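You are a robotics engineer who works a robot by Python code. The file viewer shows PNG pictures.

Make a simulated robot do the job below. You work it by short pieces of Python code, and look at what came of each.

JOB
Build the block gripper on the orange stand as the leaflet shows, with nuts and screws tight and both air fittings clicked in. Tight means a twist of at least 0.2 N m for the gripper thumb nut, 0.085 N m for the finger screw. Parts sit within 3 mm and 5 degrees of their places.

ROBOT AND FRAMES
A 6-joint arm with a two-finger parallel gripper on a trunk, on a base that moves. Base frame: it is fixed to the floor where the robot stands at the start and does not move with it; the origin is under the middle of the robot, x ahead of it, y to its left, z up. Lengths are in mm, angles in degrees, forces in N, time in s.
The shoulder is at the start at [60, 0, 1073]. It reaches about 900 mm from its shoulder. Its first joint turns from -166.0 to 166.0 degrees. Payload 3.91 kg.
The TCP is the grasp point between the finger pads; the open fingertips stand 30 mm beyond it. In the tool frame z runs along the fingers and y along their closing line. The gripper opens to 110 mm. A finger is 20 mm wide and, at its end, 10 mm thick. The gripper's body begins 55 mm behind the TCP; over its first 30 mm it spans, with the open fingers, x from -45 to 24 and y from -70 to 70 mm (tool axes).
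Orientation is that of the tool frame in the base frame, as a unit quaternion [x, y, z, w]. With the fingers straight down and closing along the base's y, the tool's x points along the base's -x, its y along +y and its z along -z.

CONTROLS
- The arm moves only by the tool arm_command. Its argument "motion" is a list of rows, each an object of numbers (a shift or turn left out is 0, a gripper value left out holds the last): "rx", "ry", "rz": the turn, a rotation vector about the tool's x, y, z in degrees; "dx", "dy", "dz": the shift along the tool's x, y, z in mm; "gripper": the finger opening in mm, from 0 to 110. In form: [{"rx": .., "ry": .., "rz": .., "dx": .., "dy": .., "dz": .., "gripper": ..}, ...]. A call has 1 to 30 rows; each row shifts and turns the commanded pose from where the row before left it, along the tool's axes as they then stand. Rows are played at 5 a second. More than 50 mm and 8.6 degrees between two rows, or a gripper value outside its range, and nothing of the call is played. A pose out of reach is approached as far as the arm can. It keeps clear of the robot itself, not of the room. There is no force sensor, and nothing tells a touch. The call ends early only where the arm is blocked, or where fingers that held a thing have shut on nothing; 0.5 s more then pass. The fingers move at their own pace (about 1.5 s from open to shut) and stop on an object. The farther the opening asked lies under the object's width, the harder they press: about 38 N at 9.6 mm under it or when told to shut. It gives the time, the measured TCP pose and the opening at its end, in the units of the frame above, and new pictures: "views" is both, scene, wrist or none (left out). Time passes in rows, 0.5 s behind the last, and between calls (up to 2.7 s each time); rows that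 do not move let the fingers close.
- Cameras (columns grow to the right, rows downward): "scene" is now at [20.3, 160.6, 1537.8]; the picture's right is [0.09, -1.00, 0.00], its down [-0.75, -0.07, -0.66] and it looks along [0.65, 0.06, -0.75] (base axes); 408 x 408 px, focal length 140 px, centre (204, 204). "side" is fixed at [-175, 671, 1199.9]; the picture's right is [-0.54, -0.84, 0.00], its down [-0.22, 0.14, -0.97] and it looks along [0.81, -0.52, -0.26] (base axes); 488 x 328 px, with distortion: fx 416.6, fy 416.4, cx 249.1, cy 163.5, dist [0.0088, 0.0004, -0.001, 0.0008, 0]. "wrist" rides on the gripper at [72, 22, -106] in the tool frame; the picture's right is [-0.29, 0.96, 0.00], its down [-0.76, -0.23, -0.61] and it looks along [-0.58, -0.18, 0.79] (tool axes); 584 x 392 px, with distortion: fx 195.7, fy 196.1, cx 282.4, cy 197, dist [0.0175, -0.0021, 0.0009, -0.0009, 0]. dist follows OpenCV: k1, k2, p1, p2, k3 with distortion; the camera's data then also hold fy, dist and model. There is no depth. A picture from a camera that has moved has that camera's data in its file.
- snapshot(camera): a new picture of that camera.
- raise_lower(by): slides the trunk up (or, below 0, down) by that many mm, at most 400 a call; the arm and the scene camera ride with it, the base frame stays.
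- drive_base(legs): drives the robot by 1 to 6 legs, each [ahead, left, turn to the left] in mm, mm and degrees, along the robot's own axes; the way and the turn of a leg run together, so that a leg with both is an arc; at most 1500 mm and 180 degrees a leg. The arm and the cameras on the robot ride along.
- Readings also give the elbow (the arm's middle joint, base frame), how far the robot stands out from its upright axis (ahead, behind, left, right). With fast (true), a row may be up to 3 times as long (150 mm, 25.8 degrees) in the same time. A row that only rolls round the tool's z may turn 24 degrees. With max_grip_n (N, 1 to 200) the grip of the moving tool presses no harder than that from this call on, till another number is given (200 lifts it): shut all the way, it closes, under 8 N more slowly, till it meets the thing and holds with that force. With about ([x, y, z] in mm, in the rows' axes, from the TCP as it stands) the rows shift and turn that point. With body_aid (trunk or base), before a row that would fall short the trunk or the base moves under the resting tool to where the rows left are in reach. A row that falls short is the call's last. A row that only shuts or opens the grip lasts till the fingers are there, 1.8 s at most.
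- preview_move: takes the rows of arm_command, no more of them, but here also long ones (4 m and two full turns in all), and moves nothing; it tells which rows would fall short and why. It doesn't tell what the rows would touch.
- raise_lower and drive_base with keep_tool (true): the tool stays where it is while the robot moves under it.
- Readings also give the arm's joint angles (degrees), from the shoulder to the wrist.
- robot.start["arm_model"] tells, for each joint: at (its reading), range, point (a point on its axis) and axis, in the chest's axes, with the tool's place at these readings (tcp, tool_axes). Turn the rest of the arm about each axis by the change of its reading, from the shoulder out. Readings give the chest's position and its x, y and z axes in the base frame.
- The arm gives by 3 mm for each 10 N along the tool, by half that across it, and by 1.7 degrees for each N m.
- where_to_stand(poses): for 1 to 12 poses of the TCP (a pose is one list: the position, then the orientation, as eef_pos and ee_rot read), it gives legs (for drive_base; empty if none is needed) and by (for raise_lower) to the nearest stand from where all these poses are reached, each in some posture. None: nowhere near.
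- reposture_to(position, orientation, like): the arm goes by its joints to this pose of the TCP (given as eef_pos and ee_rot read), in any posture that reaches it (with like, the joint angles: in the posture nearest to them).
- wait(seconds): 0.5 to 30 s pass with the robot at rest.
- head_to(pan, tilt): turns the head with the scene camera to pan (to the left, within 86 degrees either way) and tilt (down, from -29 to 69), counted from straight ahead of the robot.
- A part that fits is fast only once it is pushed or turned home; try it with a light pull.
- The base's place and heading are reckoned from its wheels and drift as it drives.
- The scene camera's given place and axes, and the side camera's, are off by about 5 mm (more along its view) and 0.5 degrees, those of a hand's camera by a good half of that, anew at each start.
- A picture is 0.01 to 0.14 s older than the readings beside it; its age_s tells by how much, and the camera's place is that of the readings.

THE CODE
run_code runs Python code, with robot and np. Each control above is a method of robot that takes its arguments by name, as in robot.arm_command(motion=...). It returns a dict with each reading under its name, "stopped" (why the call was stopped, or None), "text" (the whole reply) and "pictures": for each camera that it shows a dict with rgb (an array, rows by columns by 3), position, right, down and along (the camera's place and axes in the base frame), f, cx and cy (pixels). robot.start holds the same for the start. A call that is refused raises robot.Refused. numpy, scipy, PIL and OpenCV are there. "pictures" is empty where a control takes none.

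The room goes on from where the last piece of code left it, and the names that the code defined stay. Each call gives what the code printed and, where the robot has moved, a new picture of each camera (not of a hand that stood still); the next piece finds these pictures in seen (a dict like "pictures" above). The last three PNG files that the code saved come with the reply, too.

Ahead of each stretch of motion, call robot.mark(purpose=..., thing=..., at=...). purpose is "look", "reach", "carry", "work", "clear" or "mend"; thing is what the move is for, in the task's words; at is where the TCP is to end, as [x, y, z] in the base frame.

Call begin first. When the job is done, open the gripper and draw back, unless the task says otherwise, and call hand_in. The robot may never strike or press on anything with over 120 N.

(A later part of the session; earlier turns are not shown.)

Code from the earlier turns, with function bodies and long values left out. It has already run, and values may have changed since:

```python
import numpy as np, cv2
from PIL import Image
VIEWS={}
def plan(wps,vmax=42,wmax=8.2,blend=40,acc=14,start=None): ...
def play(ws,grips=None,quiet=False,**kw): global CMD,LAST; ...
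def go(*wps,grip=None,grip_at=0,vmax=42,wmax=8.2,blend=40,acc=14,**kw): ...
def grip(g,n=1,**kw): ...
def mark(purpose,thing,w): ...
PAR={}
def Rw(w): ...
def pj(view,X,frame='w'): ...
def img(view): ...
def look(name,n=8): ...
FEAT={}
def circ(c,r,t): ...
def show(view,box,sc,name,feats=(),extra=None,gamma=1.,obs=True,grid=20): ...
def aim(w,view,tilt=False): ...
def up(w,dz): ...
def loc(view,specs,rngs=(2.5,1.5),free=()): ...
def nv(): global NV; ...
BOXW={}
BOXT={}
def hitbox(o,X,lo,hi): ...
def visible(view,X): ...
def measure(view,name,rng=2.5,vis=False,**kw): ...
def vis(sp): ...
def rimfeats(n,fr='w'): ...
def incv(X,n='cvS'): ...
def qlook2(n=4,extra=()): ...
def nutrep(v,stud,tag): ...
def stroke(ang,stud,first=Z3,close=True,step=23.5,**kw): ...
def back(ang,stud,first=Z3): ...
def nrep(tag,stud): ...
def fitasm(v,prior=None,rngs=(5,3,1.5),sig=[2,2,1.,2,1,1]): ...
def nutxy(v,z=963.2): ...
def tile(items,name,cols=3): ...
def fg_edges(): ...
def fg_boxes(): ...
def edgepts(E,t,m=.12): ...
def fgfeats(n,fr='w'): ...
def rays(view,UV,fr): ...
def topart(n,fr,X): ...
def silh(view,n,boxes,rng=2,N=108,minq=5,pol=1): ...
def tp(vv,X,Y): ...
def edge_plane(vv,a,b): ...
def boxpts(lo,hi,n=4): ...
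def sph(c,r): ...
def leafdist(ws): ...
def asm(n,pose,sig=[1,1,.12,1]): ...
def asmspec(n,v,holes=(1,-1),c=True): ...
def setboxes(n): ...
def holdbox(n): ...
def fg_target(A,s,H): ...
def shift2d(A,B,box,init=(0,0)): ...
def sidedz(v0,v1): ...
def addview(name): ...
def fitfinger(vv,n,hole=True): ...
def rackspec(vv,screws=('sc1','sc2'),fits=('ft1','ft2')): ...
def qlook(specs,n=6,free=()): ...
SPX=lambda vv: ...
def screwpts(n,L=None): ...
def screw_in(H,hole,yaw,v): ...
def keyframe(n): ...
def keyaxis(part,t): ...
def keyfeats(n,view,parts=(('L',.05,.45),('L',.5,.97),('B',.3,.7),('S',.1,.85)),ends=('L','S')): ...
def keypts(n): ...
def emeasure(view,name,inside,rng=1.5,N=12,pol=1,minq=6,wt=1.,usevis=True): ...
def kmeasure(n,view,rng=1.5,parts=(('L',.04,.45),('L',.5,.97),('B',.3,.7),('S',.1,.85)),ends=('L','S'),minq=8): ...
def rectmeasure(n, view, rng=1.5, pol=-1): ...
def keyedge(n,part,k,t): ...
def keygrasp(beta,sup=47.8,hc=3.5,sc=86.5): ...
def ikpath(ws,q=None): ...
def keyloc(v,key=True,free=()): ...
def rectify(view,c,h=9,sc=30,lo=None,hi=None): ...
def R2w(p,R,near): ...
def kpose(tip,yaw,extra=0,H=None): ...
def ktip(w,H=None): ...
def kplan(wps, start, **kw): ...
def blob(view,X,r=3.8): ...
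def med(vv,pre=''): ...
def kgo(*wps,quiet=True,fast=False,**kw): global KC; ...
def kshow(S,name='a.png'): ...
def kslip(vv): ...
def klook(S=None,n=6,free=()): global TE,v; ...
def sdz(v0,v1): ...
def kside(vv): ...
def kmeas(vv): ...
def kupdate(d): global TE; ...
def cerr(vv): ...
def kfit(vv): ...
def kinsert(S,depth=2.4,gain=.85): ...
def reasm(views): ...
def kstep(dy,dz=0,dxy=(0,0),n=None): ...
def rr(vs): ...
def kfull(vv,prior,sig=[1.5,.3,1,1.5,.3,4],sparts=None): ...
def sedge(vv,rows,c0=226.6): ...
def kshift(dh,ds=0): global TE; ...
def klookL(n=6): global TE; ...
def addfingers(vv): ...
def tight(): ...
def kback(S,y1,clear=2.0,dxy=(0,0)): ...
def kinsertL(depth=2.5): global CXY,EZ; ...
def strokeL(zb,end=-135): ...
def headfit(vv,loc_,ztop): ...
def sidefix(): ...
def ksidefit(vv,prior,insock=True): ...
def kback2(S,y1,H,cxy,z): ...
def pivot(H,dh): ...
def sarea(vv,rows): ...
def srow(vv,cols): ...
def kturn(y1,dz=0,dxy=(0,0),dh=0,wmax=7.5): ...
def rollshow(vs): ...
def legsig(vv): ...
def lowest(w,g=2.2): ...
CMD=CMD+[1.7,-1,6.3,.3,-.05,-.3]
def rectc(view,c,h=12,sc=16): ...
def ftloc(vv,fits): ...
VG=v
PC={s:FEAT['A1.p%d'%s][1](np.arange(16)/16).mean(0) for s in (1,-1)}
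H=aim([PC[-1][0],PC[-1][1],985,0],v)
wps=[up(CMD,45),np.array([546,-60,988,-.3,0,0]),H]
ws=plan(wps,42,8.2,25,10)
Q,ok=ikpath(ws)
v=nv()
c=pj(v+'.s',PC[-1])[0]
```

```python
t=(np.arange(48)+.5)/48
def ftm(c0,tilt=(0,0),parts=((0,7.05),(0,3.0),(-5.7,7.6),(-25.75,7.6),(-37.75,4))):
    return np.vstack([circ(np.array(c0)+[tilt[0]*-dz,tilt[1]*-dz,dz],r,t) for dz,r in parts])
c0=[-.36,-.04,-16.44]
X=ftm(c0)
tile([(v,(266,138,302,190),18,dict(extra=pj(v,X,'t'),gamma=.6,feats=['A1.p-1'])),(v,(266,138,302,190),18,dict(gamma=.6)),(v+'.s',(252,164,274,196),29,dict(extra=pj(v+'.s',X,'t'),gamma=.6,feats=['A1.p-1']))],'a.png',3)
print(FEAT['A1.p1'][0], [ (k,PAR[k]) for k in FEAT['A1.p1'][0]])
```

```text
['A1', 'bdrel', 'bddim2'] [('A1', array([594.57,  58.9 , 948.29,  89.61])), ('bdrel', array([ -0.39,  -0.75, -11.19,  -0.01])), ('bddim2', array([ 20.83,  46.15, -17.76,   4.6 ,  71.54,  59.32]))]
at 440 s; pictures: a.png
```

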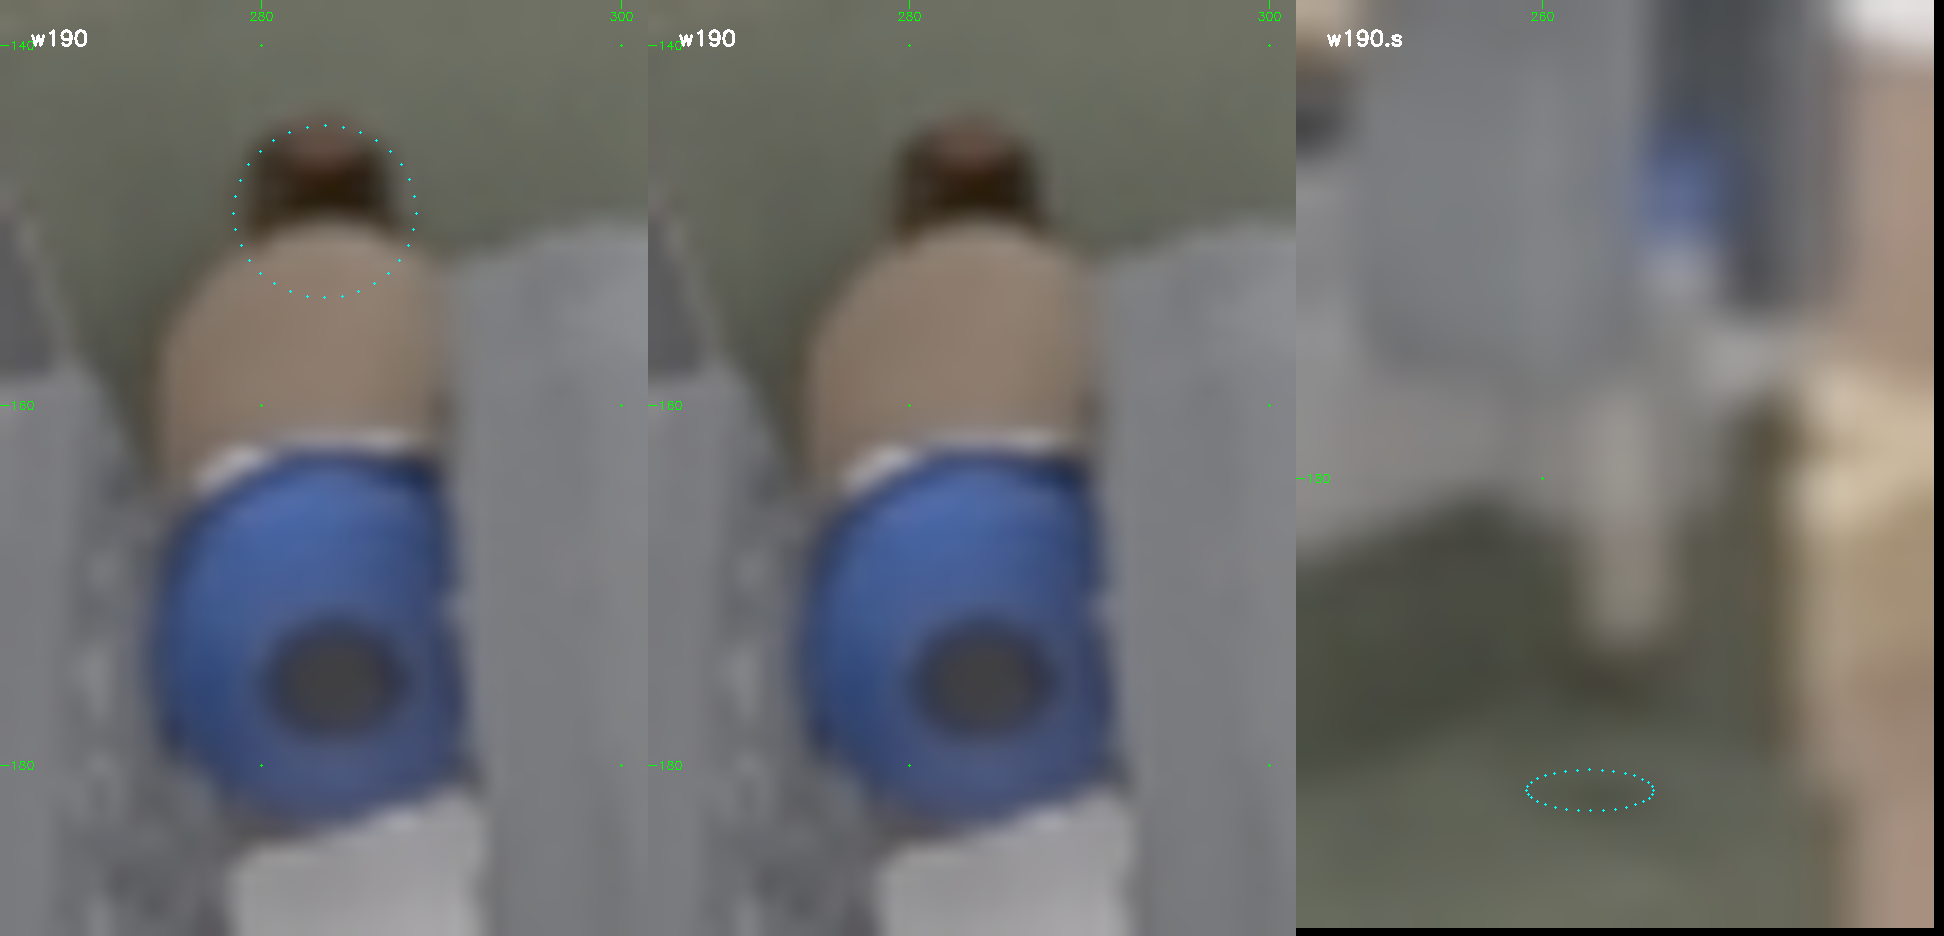

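```python
print(Rw(np.zeros(6)))
R0=Rw(np.zeros(6))
X=ftm(c0)@R0
tile([(v,(266,138,302,190),18,dict(extra=pj(v,X,'t'),gamma=.6)),(v,(312,120,348,172),18,dict(gamma=.6,feats=['A1.p1'])),(v+'.s',(252,164,274,196),29,dict(extra=pj(v+'.s',X,'t'),gamma=.6,feats=['A1.p-1']))],'a.png',3)
```

```text
[[-1.  0.  0.]
 [ 0.  1.  0.]
 [ 0.  0. -1.]]
at 440 s; pictures: a.png
```

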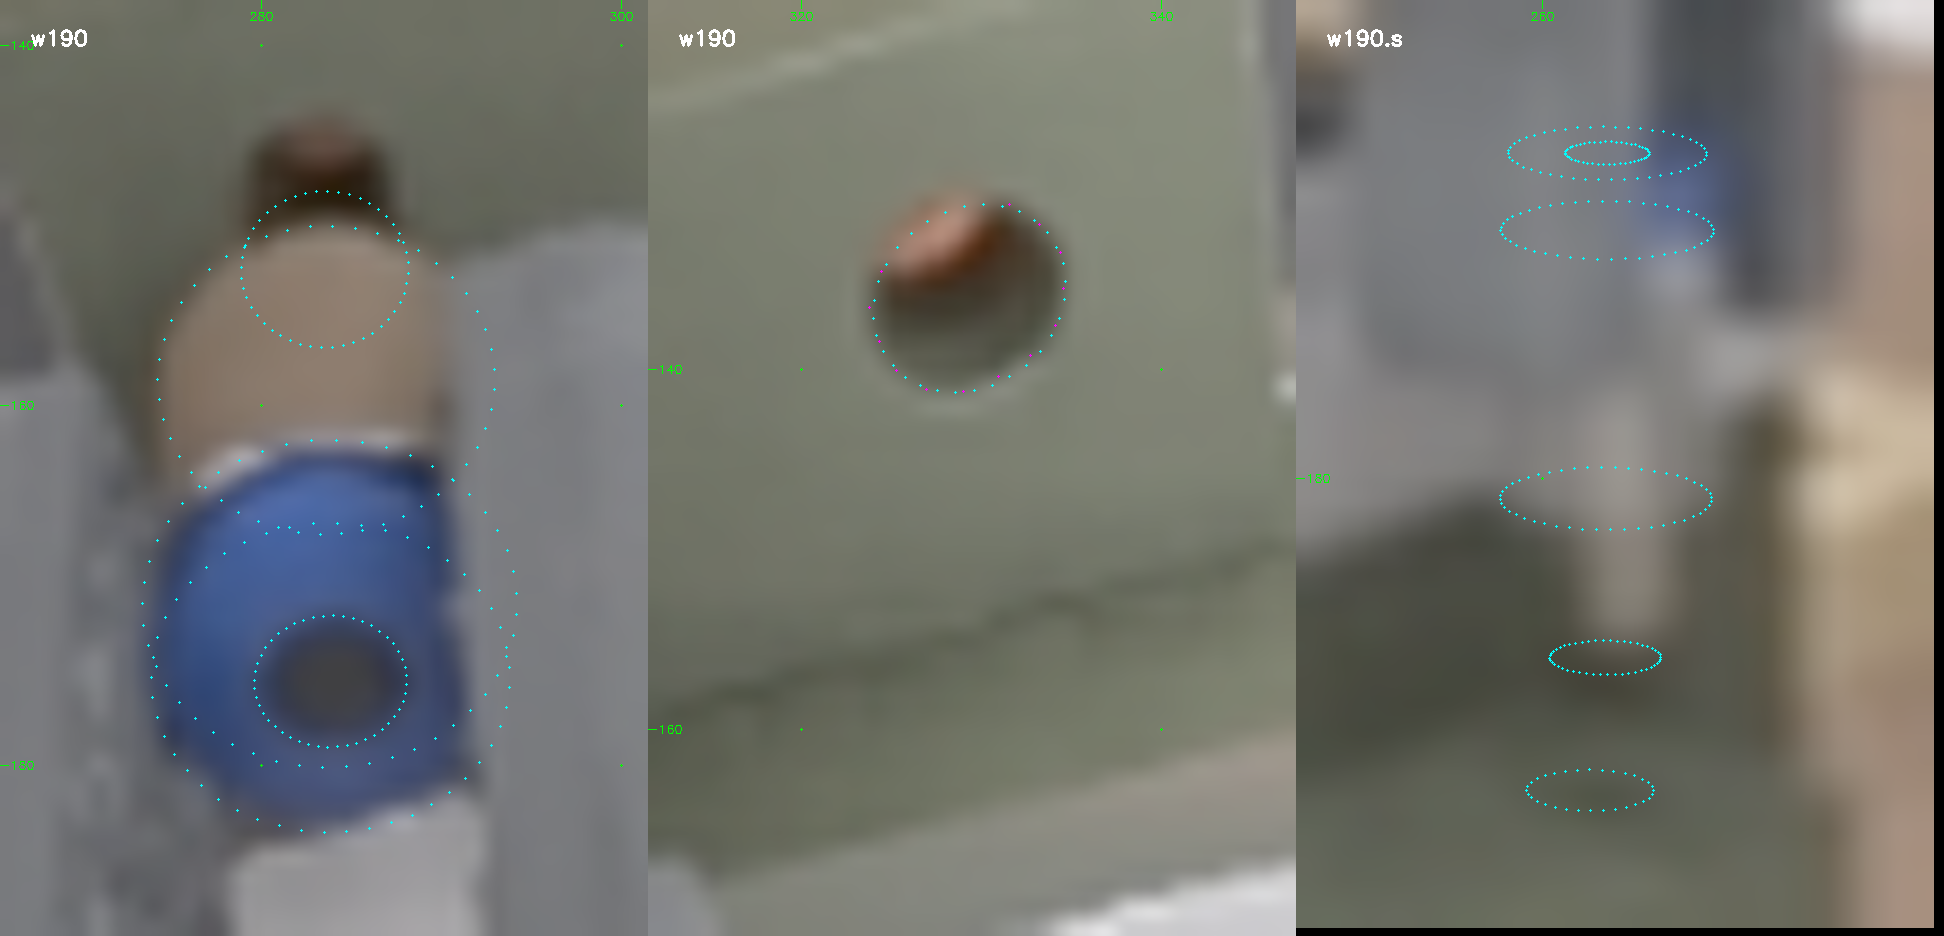

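```python
def stretch(view,box,sc,lo,hi,pts=None):
    x0,y0,x1,y1=box; a=img(view)[y0:y1,x0:x1].astype(np.float32)
    a=cv2.resize(a,None,fx=sc,fy=sc,interpolation=cv2.INTER_CUBIC); a=(np.clip((a-lo)/(hi-lo),0,1)*255).astype(np.uint8).copy()
    if pts is not None:
        for u_,v_ in pts: cv2.circle(a,(int((u_-x0+.5)*sc),int((v_-y0+.5)*sc)),1,(0,255,255),-1)
    return a
def hcat(L,name):
    h=max(a.shape[0] for a in L); Image.fromarray(np.hstack([np.pad(a,((0,h-a.shape[0]),(0,4),(0,0))) for a in L])).save(name)
v2=nv(); look(v2,24)
PAR['@'+v2][:]=PAR['@'+v]
hcat([stretch(v2,(270,136,298,162),32,10,90),stretch(v2+'.s',(250,174,274,198),36,20,120)],'a.png')
np.set_printoptions(linewidth=200)
print(img(v2)[141:153,275:293].mean(2).round().astype(int))
```

```text
w191 eef-cmd [ 0.09 -0.97  1.23  0.14  0.11 -0.02] cam-cmd [-0.27 -0.42  0.65  0.19  0.18 -0.14]
[[57 57 57 58 58 58 58 58 57 58 58 59 60 60 60 60 59 60]
 [56 56 56 57 57 57 57 57 58 58 59 59 59 59 59 58 58 58]
 [54 54 55 55 56 56 57 58 57 57 58 58 58 58 58 57 57 57]
 [53 53 53 55 57 56 55 53 50 49 54 58 58 57 56 56 56 55]
 [53 53 52 52 55 46 35 38 40 40 43 46 53 55 55 55 55 55]
 [51 52 51 52 47 27 23 29 34 33 29 25 40 52 54 54 54 54]
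 [49 50 50 49 39 21 16 15 17 15 11 13 30 48 52 53 53 53]
 [48 49 48 45 36 21 17 12  9  7  8 12 26 49 50 51 52 51]
 [48 48 47 44 34 20 16 12 13 13 11 13 23 46 47 50 51 51]
 [46 46 45 43 34 22 28 35 45 50 44 37 27 38 45 49 50 49]
 [44 43 43 44 45 44 64 73 79 82 83 78 61 54 49 47 48 50]
 [42 41 42 53 67 72 79 81 81 82 86 86 83 79 66 57 60 69]]
at 440 s; pictures: a.png
```

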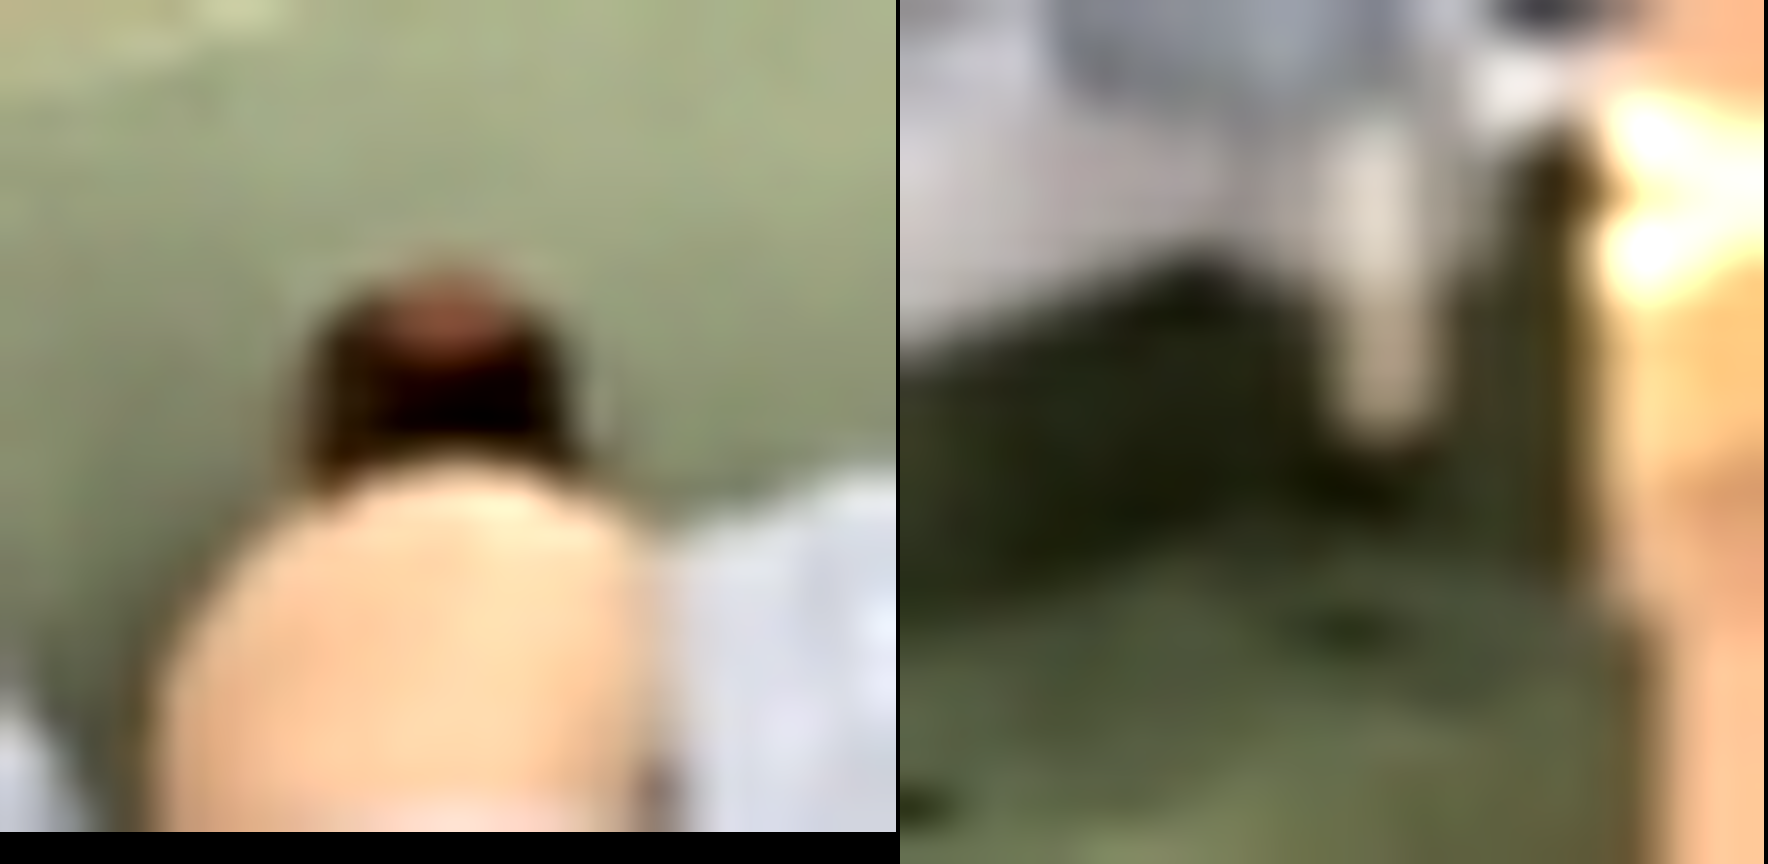

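```python
cand=[]
for k in VIEWS:
    if not k.startswith('w') or k.endswith('.s') or '@'+k not in PAR: continue
    try: n=int(k[1:])
    except: continue
    ok=True; sz=[]
    for s in (1,-1):
        P=pj(k,FEAT['A1.p%d'%s][1](t)); c=P.mean(0)
        if not(10<c[0]<574 and 10<c[1]<(250-(c[0]-135)*0.2)): ok=False
        sz.append((c.round(),np.ptp(P,axis=0).round(1)))
    if ok and n>15: cand.append((k,sz)); print(k,PAR['@'+k][:4],sz)
```

```text
6.2]))]
w116 [ 596.16   14.64 1049.45  100.12] [(array([315., 129.]), array([7.2, 6.1])), (array([317.,  98.]), array([8.4, 8.2]))]
w117 [ 603.74   36.28 1048.08 -134.92] [(array([213., 111.]), array([9. , 7.7])), (array([249., 125.]), array([7.9, 6.6]))]
w118 [ 607.3    25.26 1053.34  170.37] [(array([255., 142.]), array([7. , 5.4])), (array([284., 129.]), array([7.2, 6.1]))]
w119 [ 605.22   25.6  1049.88  168.37] [(array([257., 143.]), array([7.1, 5.5])), (array([285., 129.]), array([7.3, 6.2]))]
w120 [ 596.1    15.81 1048.79  100.13] [(array([315., 129.]), array([7.3, 6.1])), (array([317.,  97.]), array([8.5, 8.3]))]
w121 [ 603.25   36.09 1047.77 -134.86] [(array([212., 111.]), array([9. , 7.8])), (array([249., 125.]), array([7.9, 6.6]))]
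w122 [ 606.39   25.82 1053.2   170.35] [(array([255., 142.]), array([7. , 5.5])), (array([284., 129.]), array([7.3, 6.2]))]
w123 [ 604.92   25.98 1049.31  168.39] [(array([257., 143.]), array([7.1, 5.5])), (array([285., 129.]), array([7.4, 6.2]))]
w124 [ 596.57   16.56 1048.57  100.17] [(array([315., 129.]), array([7.3, 6.1])), (array([317.,  97.]), array([8.5, 8.3]))]
w126 [ 603.26   35.21 1047.39 -133.39] [(array([210., 108.]), array([9.2, 7.9])), (array([247., 123.]), array([8. , 6.7]))]
w127 [ 604.86   26.66 1052.63  170.34] [(array([255., 141.]), array([7. , 5.5])), (array([284., 128.]), array([7.3, 6.2]))]
w128 [ 605.     25.18 1050.76  168.52] [(array([257., 143.]), array([7. , 5.5])), (array([285., 129.]), array([7.3, 6.2]))]
w129 [ 600.9    13.67 1051.67  117.13] [(array([300., 126.]), array([7. , 5.6])), (array([311.,  97.]), array([8.2, 7.6]))]
w130 [ 600.68   13.76 1049.35  115.56] [(array([302., 127.]), array([7.1, 5.6])), (array([312.,  97.]), array([8.3, 7.7]))]
w131 [ 603.42   15.15 1047.98  124.74] [(array([294., 131.]), array([7. , 5.4])), (array([308., 103.]), array([8.1, 7.2]))]
w132 [ 602.11   14.62 1046.43  121.37] [(array([297., 130.]), array([7.1, 5.4])), (array([310., 102.]), array([8.2, 7.4]))]
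w133 [ 600.9    14.52 1046.89  115.14] [(array([302., 127.]), array([7.1, 5.6])), (array([312.,  98.]), array([8.4, 7.7]))]
w134 [ 599.93   14.37 1046.76  112.95] [(array([303., 127.]), array([7.2, 5.7])), (array([312.,  96.]), array([8.4, 7.8]))]
w135 [ 607.63   88.26 1055.68  173.81] [(array([294., 108.]), array([7.6, 6.7])), (array([329.,  94.]), array([8.1, 7.6]))]
w136 [ 610.71   87.07 1054.53  171.67] [(array([293., 100.]), array([7.8, 6.7])), (array([328.,  84.]), array([8.4, 7.8]))]
w137 [ 608.88   86.7  1050.55  169.74] [(array([294., 100.]), array([8. , 6.8])), (array([330.,  83.]), array([8.6, 8. ]))]
w138 [ 600.05   76.64 1048.6   115.72] [(array([315.,  66.]), array([9.5, 9.7])), (array([334.,  12.]), array([12.1, 15.3]))]
w139 [ 580.57   95.93 1048.61  -19.63] [(array([222.,  38.]), array([12.2, 13.2])), (array([190.,  71.]), array([11.5, 10.1]))]
w140 [ 604.56  100.79 1049.01 -134.4 ] [(array([258., 110.]), array([8. , 6.3])), (array([288., 120.]), array([7.1, 5.4]))]
w141 [ 608.8    88.08 1055.8   170.72] [(array([293.,  98.]), array([7.9, 6.9])), (array([329.,  81.]), array([8.5, 8. ]))]
w142 [ 607.92   86.38 1050.74  168.7 ] [(array([294.,  98.]), array([8. , 6.9])), (array([330.,  80.]), array([8.8, 8.2]))]
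w143 [ 607.18   85.97 1049.38  165.8 ] [(array([296.,  98.]), array([8.1, 7. ])), (array([333.,  77.]), array([9. , 8.5]))]
w145 [ 604.86  100.35 1049.08 -134.4 ] [(array([257., 109.]), array([8. , 6.3])), (array([287., 119.]), array([7.2, 5.4]))]
w146 [ 607.49   86.42 1056.55  170.63] [(array([292.,  96.]), array([7.9, 6.9])), (array([327.,  79.]), array([8.5, 8.1]))]
w147 [ 606.02   86.74 1050.37  168.77] [(array([293.,  95.]), array([8.1, 7.1])), (array([330.,  77.]), array([8.9, 8.4]))]
w149 [ 603.43   99.66 1048.65 -134.79] [(array([256., 107.]), array([8.1, 6.4])), (array([286., 118.]), array([7.2, 5.5]))]
w150 [ 605.37   87.47 1053.79  170.65] [(array([292.,  94.]), array([8.1, 7.1])), (array([328.,  77.]), array([8.7, 8.3]))]
w151 [ 606.74   87.11 1050.58  168.77] [(array([293.,  94.]), array([8.2, 7.1])), (array([330.,  75.]), array([8.9, 8.4]))]
w153 [ 603.07   97.53 1049.82 -134.41] [(array([255., 103.]), array([8.2, 6.6])), (array([286., 114.]), array([7.3, 5.6]))]
w154 [ 608.79   86.22 1051.84  170.56] [(array([289.,  88.]), array([8.3, 7.1])), (array([327.,  70.]), array([9. , 8.4]))]
w155 [ 609.35   86.99 1049.9   170.51] [(array([290.,  85.]), array([8.4, 7.1])), (array([328.,  67.]), array([9.1, 8.4]))]
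w156 [ 607.92   86.64 1048.71  169.72] [(array([290.,  86.]), array([8.4, 7.2])), (array([328.,  67.]), array([9.2, 8.6]))]
w158 [ 586.79  104.27 1047.08  -59.18] [(array([209.,  61.]), array([11.5, 10.2])), (array([211.,  98.]), array([9.4, 6.7]))]
w159 [ 592.67  105.29 1047.11  -81.12] [(array([217.,  78.]), array([10.3,  8.5])), (array([232., 108.]), array([8.3, 5.7]))]
w160 [ 598.03  104.33 1047.43 -101.12] [(array([229.,  88.]), array([9.4, 7.4])), (array([252., 111.]), array([7.7, 5.4]))]
w161 [ 602.64  102.24 1047.48 -120.64] [(array([243.,  94.]), array([8.8, 6.8])), (array([271., 110.]), array([7.5, 5.3]))]
w162 [ 606.27   99.32 1046.83 -141.33] [(array([257.,  97.]), array([8.4, 6.4])), (array([290., 103.]), array([7.6, 5.7]))]
w163 [ 578.06   95.34 1052.57  -15.88] [(array([213.,  11.]), array([13.8, 15.5])), (array([176.,  46.]), array([13.2, 11.6]))]
w164 [ 579.28   95.94 1047.22  -18.4 ] [(array([210.,  18.]), array([14. , 15.1])), (array([176.,  54.]), array([13.2, 11.1]))]
w165 [ 580.91   99.69 1047.52  -31.99] [(array([206.,  32.]), array([13.3, 13.3])), (array([185.,  72.]), array([11.7,  9.2]))]
w166 [ 583.7   102.24 1047.38  -46.34] [(array([205.,  47.]), array([12.5, 11.6])), (array([197.,  86.]), array([10.4,  7.7]))]
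w167 [ 587.14  104.6  1047.2   -60.27] [(array([208.,  60.]), array([11.6, 10.2])), (array([211.,  97.]), array([9.4, 6.7]))]
w168 [ 590.6   106.58 1047.15  -74.25] [(array([213.,  71.]), array([10.8,  8.9])), (array([224., 104.]), array([8.6, 5.9]))]
w169 [ 594.87  106.61 1047.13  -87.93] [(array([220.,  80.]), array([10.1,  8. ])), (array([238., 108.]), array([8. , 5.5]))]
w170 [ 598.49  105.47 1047.12 -102.28] [(array([229.,  87.]), array([9.5, 7.4])), (array([252., 109.]), array([7.7, 5.3]))]
w171 [ 602.13  103.86 1047.16 -116.12] [(array([239.,  92.]), array([9. , 6.9])), (array([266., 109.]), array([7.5, 5.3]))]
w172 [ 604.83  101.78 1047.41 -130.41] [(array([249.,  94.]), array([8.6, 6.6])), (array([280., 106.]), array([7.5, 5.4]))]
w173 [ 607.18   99.01 1047.36 -144.49] [(array([259.,  95.]), array([8.3, 6.4])), (array([293., 101.]), array([7.6, 5.8]))]
w174 [ 578.31   94.35 1049.89  -19.11] [(array([213.,  15.]), array([13.8, 15.2])), (array([179.,  52.]), array([12.9, 11.1]))]
w175 [ 579.5    97.03 1046.35  -21.05] [(array([209.,  21.]), array([13.9, 14.7])), (array([177.,  58.]), array([12.9, 10.7]))]
w176 [ 581.15  100.01 1045.66  -33.24] [(array([205.,  34.]), array([13.3, 13.2])), (array([185.,  74.]), array([11.6,  9. ]))]
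w177 [ 583.4   102.36 1045.71  -45.4 ] [(array([204.,  47.]), array([12.6, 11.7])), (array([196.,  87.]), array([10.5,  7.7]))]
w178 [ 586.13  104.96 1045.85  -57.03] [(array([206.,  58.]), array([11.8, 10.4])), (array([207.,  96.]), array([9.6, 6.8]))]
w179 [ 589.47  105.88 1045.61  -69.12] [(array([210.,  69.]), array([11.1,  9.3])), (array([219., 103.]), array([8.9, 6.1]))]
w180 [ 593.06  106.57 1045.59  -81.15] [(array([216.,  78.]), array([10.4,  8.4])), (array([230., 108.]), array([8.3, 5.7]))]
w181 [ 594.31  106.37 1045.56  -86.18] [(array([219.,  81.]), array([10.2,  8.1])), (array([236., 109.]), array([8.1, 5.5]))]
w182 [ 596.21  106.02 1045.6   -92.78] [(array([222.,  85.]), array([9.9, 7.7])), (array([242., 111.]), array([7.9, 5.4]))]
w190 [547.87  38.35 984.07  -0.42] [(array([329., 136.]), array([10.7, 10.4])), (array([284., 149.]), array([10.1,  9.6]))]
w191 [547.87  38.35 984.07  -0.42] [(array([329., 136.]), array([10.7, 10.4])), (array([284., 149.]), array([10.1,  9.6]))]
at 440 s; pictures: none, as the robot has not moved
```

```python
L=[]
names=[k for k,_ in cand]
print([ (k,PAR['@'+k][:4].round()) for k in names if int(k[1:])<112 and abs(PAR['@'+k][3])<50])
for k in ['w174','w176','w138','w139']:
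    for s in (1,-1):
        c=pj(k,PC[s])[0].round().astype(int)
        y0=max(c[1]-12,0)
        L.append((k,(c[0]-12,y0,c[0]+12,y0+24),20,dict(gamma=.7,extra=pj(k,FEAT['A1.p%d'%s][1](t)))))
tile(L,'a.png',4)
print(list(VIEWS)[:30])
```

```text
[('w60', array([594., 114., 991.,  15.])), ('w74', array([496., -71., 945., -27.])), ('w107', array([ 582.,   31., 1050.,  -15.]))]
['w1', 'w2', 'w3', 'w4', 'w5', 'w6', 'w7', 'w8', 'w9', 'w10', 'w11', 'w12', 'w13', 'w14', 'w15', 'w16', 'w17', 'w18', 'w19', 'w20', 'w21', 'w22', 'w23', 'w24', 'w25', 'w26', 'w27', 'w28', 'w29', 'w30']
at 440 s; pictures: a.png
```

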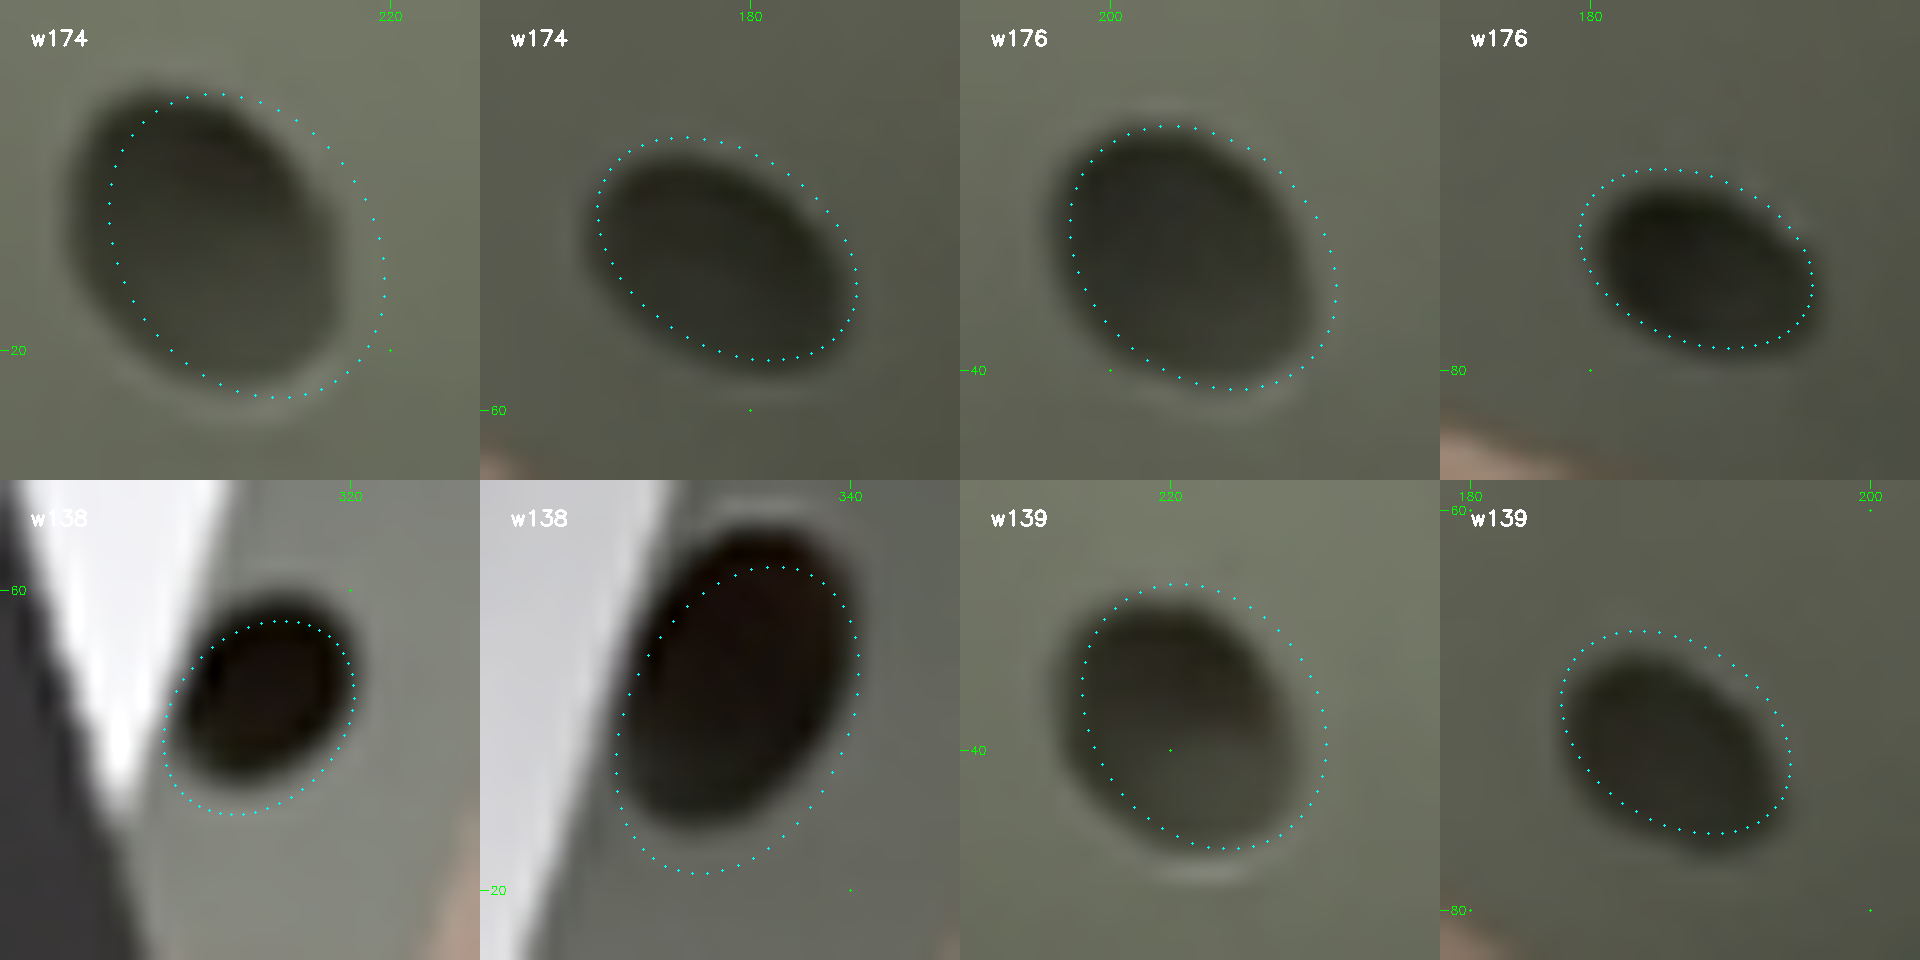

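```python
PC={s:FEAT['A1.p%d'%s][1](np.arange(16)/16).mean(0) for s in (1,-1)}
wg=PAR['@'+VG]
FT_SH=(np.array([696.51,-182.53,864.56])-wg[:3])@Rw(wg)   # shoulder centre, tool frame
FT_TIP=(np.array([696.51,-182.53,864.56-14])-wg[:3])@Rw(wg)
def ftpos(vv,P): w=PAR['@'+vv]; return w[:3]+Rw(w)@P
print(FT_SH,FT_TIP,ftpos(v,FT_TIP)-PC[-1])
d=PC[-1]-ftpos(v,FT_TIP)
tgt=CMD.copy(); tgt[:2]+=d[:2]; tgt[2]-=5.5
go(tgt,acc=3)
v=nv(); look(v,10); loc(v,vis(SPX(v))); reasm(['w190',v])
PC={s:FEAT['A1.p%d'%s][1](np.arange(16)/16).mean(0) for s in (1,-1)}
print(PAR['@'+v],'tip-port',ftpos(v,FT_TIP)-PC[-1])
def ftshow(v,s,name='a.png'):
    c=pj(v+'.s',PC[s])[0].round().astype(int)
    hcat([stretch(v,(266,132,302,172),22,5,110,pj(v,FEAT['A1.p%d'%s][1](t))),stretch(v+'.s',(c[0]-14,c[1]-20,c[0]+14,c[1]+10),30,15,140)],name)
ftshow(v,-1)
show(v,(200,90,420,240),8,'b.png',feats=[n for n,_ in vis(SPX(v))])
```

```text
[ 0.3  -0.02 42.22] [ 0.28 -0.01 56.22] [-1.59  0.45  8.51]
t 440.4 cmd [549.36  38.45 978.87  -0.48   0.     0.  ] err [-0.13 -1.17  1.13  0.14  0.11 -0.02] gap 13.6 q [-12.0, 17.9, 0.0, 113.3, 0.1, 49.0, 12.2] trunk [-513.0, 77.0]
w192 eef-cmd [-0.13 -1.17  1.13  0.14  0.11 -0.02] cam-cmd [-0.16 -1.78  0.9   0.18  0.14 -0.13]
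w192 true-cmd [ 0.54 -1.29 -0.09  0.03  0.09 -0.12]
{('w192', 'st.b-11'): (0.16, 12), ('w192', 'st.b-1-1'): (0.25, 16), ('w192', 'rack'): (0.13, 6), ('w192', 'A1.rect'): (0.19, 11), ('w192', 'A1.p1'): (0.39, 14), ('w192', 'A1.ni1'): (0.16, 8), ('w192', 'A1.p-1'): (1.26, 6)}
A1 [594.53  58.88 948.29  89.64] +- [0.14 0.13 0.02 0.1 ]
[550.09  37.24 978.6   -0.41   0.11  -0.1 ] tip-port [ 0.7  -0.64  3.03]
at 440 s; pictures: scene, wrist, side, a.png, b.png
```

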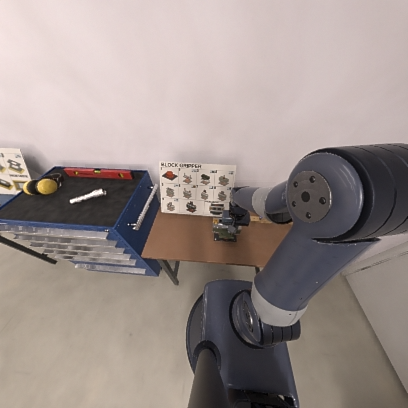

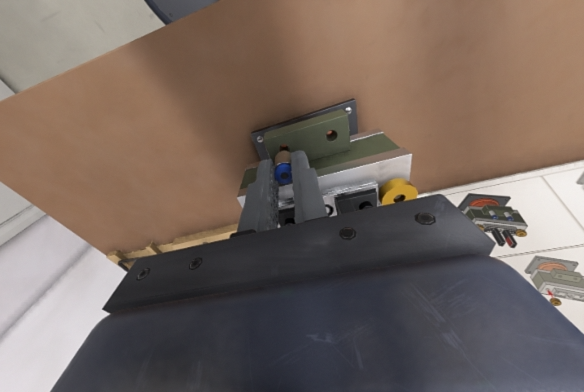

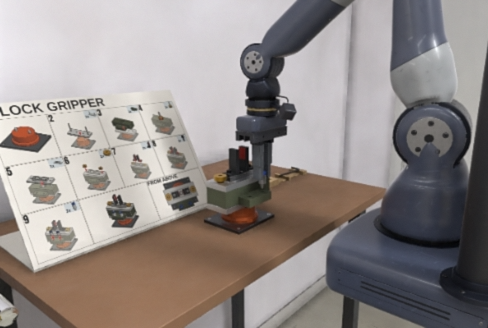

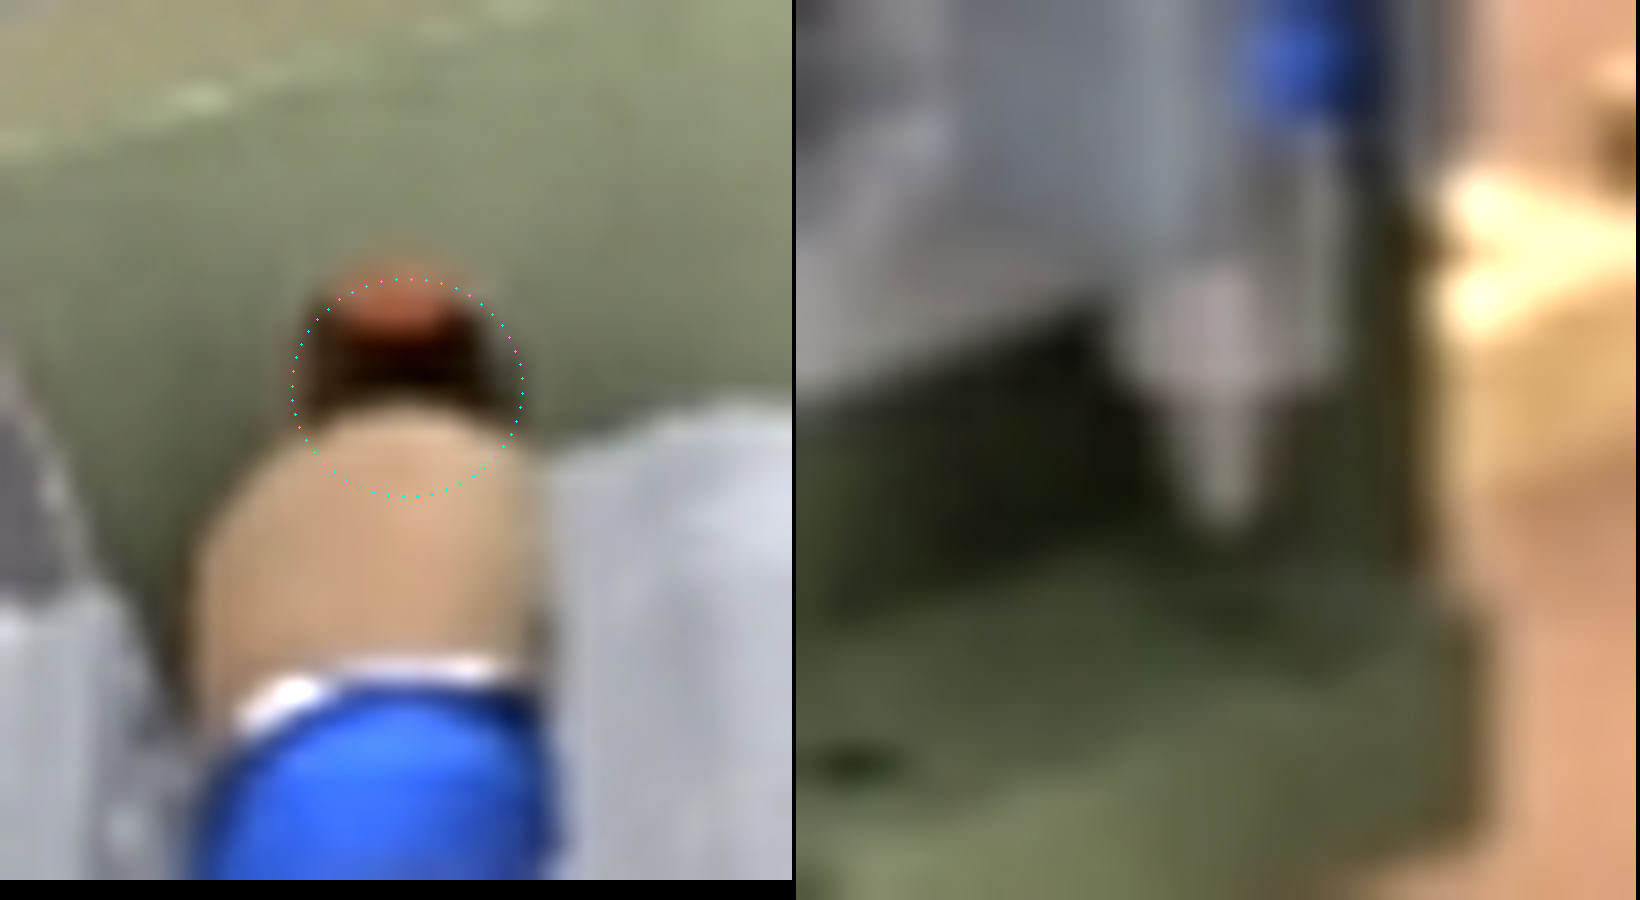

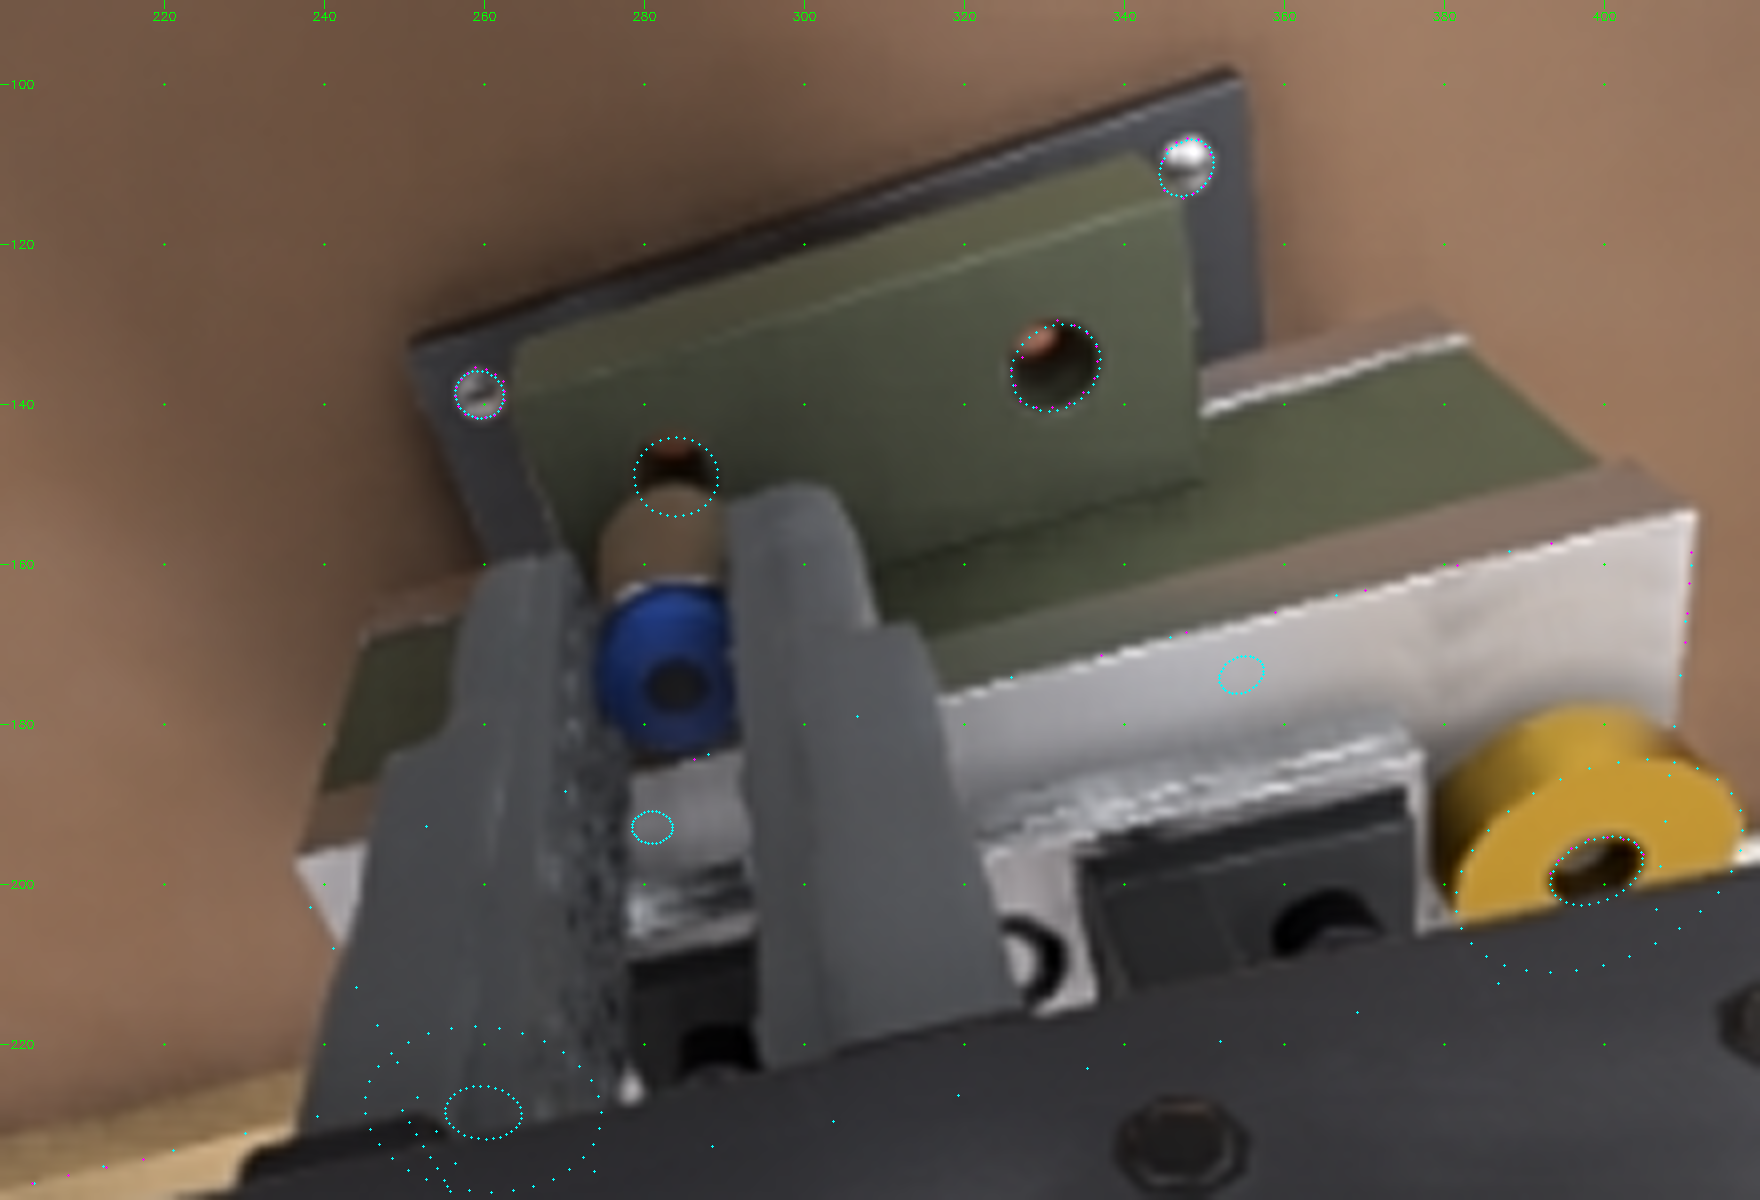

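```python
VH=v
def ftlook(s,n=10,fit=True):
    import io,contextlib
    vv=nv()
    with contextlib.redirect_stdout(io.StringIO()):
        look(vv,n); loc(vv,[x for x in vis(SPX(vv)) if x[0]!='A1.p%d'%s and x[0] not in SKIP])
    print(vv,'true',PAR['@'+vv],'true-cmd',(PAR['@'+vv]-VIEWS[vv]['cmd'])[:3],'shoulder-port',ftpos(vv,FT_SH)-PC[s])
    print('  cap in hand px',shift2d(img(VH),img(vv),(277,168,290,181)),' asm side px',shift2d(img(VH+'.s'),img(vv+'.s'),(210,172,240,200)),'block side px',shift2d(img(VH+'.s'),img(vv+'.s'),(240,197,275,210)))
    return vv
SKIP=()
a=CMD.copy(); a[:3]+=[-.7,.5,-1.5]
play([a,up(a,-2.5),up(a,-5),up(a,-6.5)],[None]*4)
v=ftlook(-1); ftshow(v,-1)
```

```text
t 441.6 cmd [548.66  38.95 970.87  -0.48   0.     0.  ] err [-0.41 -1.46  0.63  0.14  0.11 -0.02] gap 13.6 q [-12.0, 18.8, 0.0, 114.0, 0.1, 47.3, 12.2] trunk [-513.0, 77.0]
w193 true [549.01  37.36 970.63  -0.33   0.12  -0.04] true-cmd [ 0.35 -1.58 -0.24] shoulder-port [-0.37 -0.59  9.07]
  cap in hand px (array([-0.04,  0.03]), 0.9933042063596657)  asm side px (array([0.  , 0.04]), 0.9981126128685188) block side px (array([-0.  ,  0.02]), 0.9987936938309483)
at 442 s; pictures: scene, wrist, side, a.png
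```

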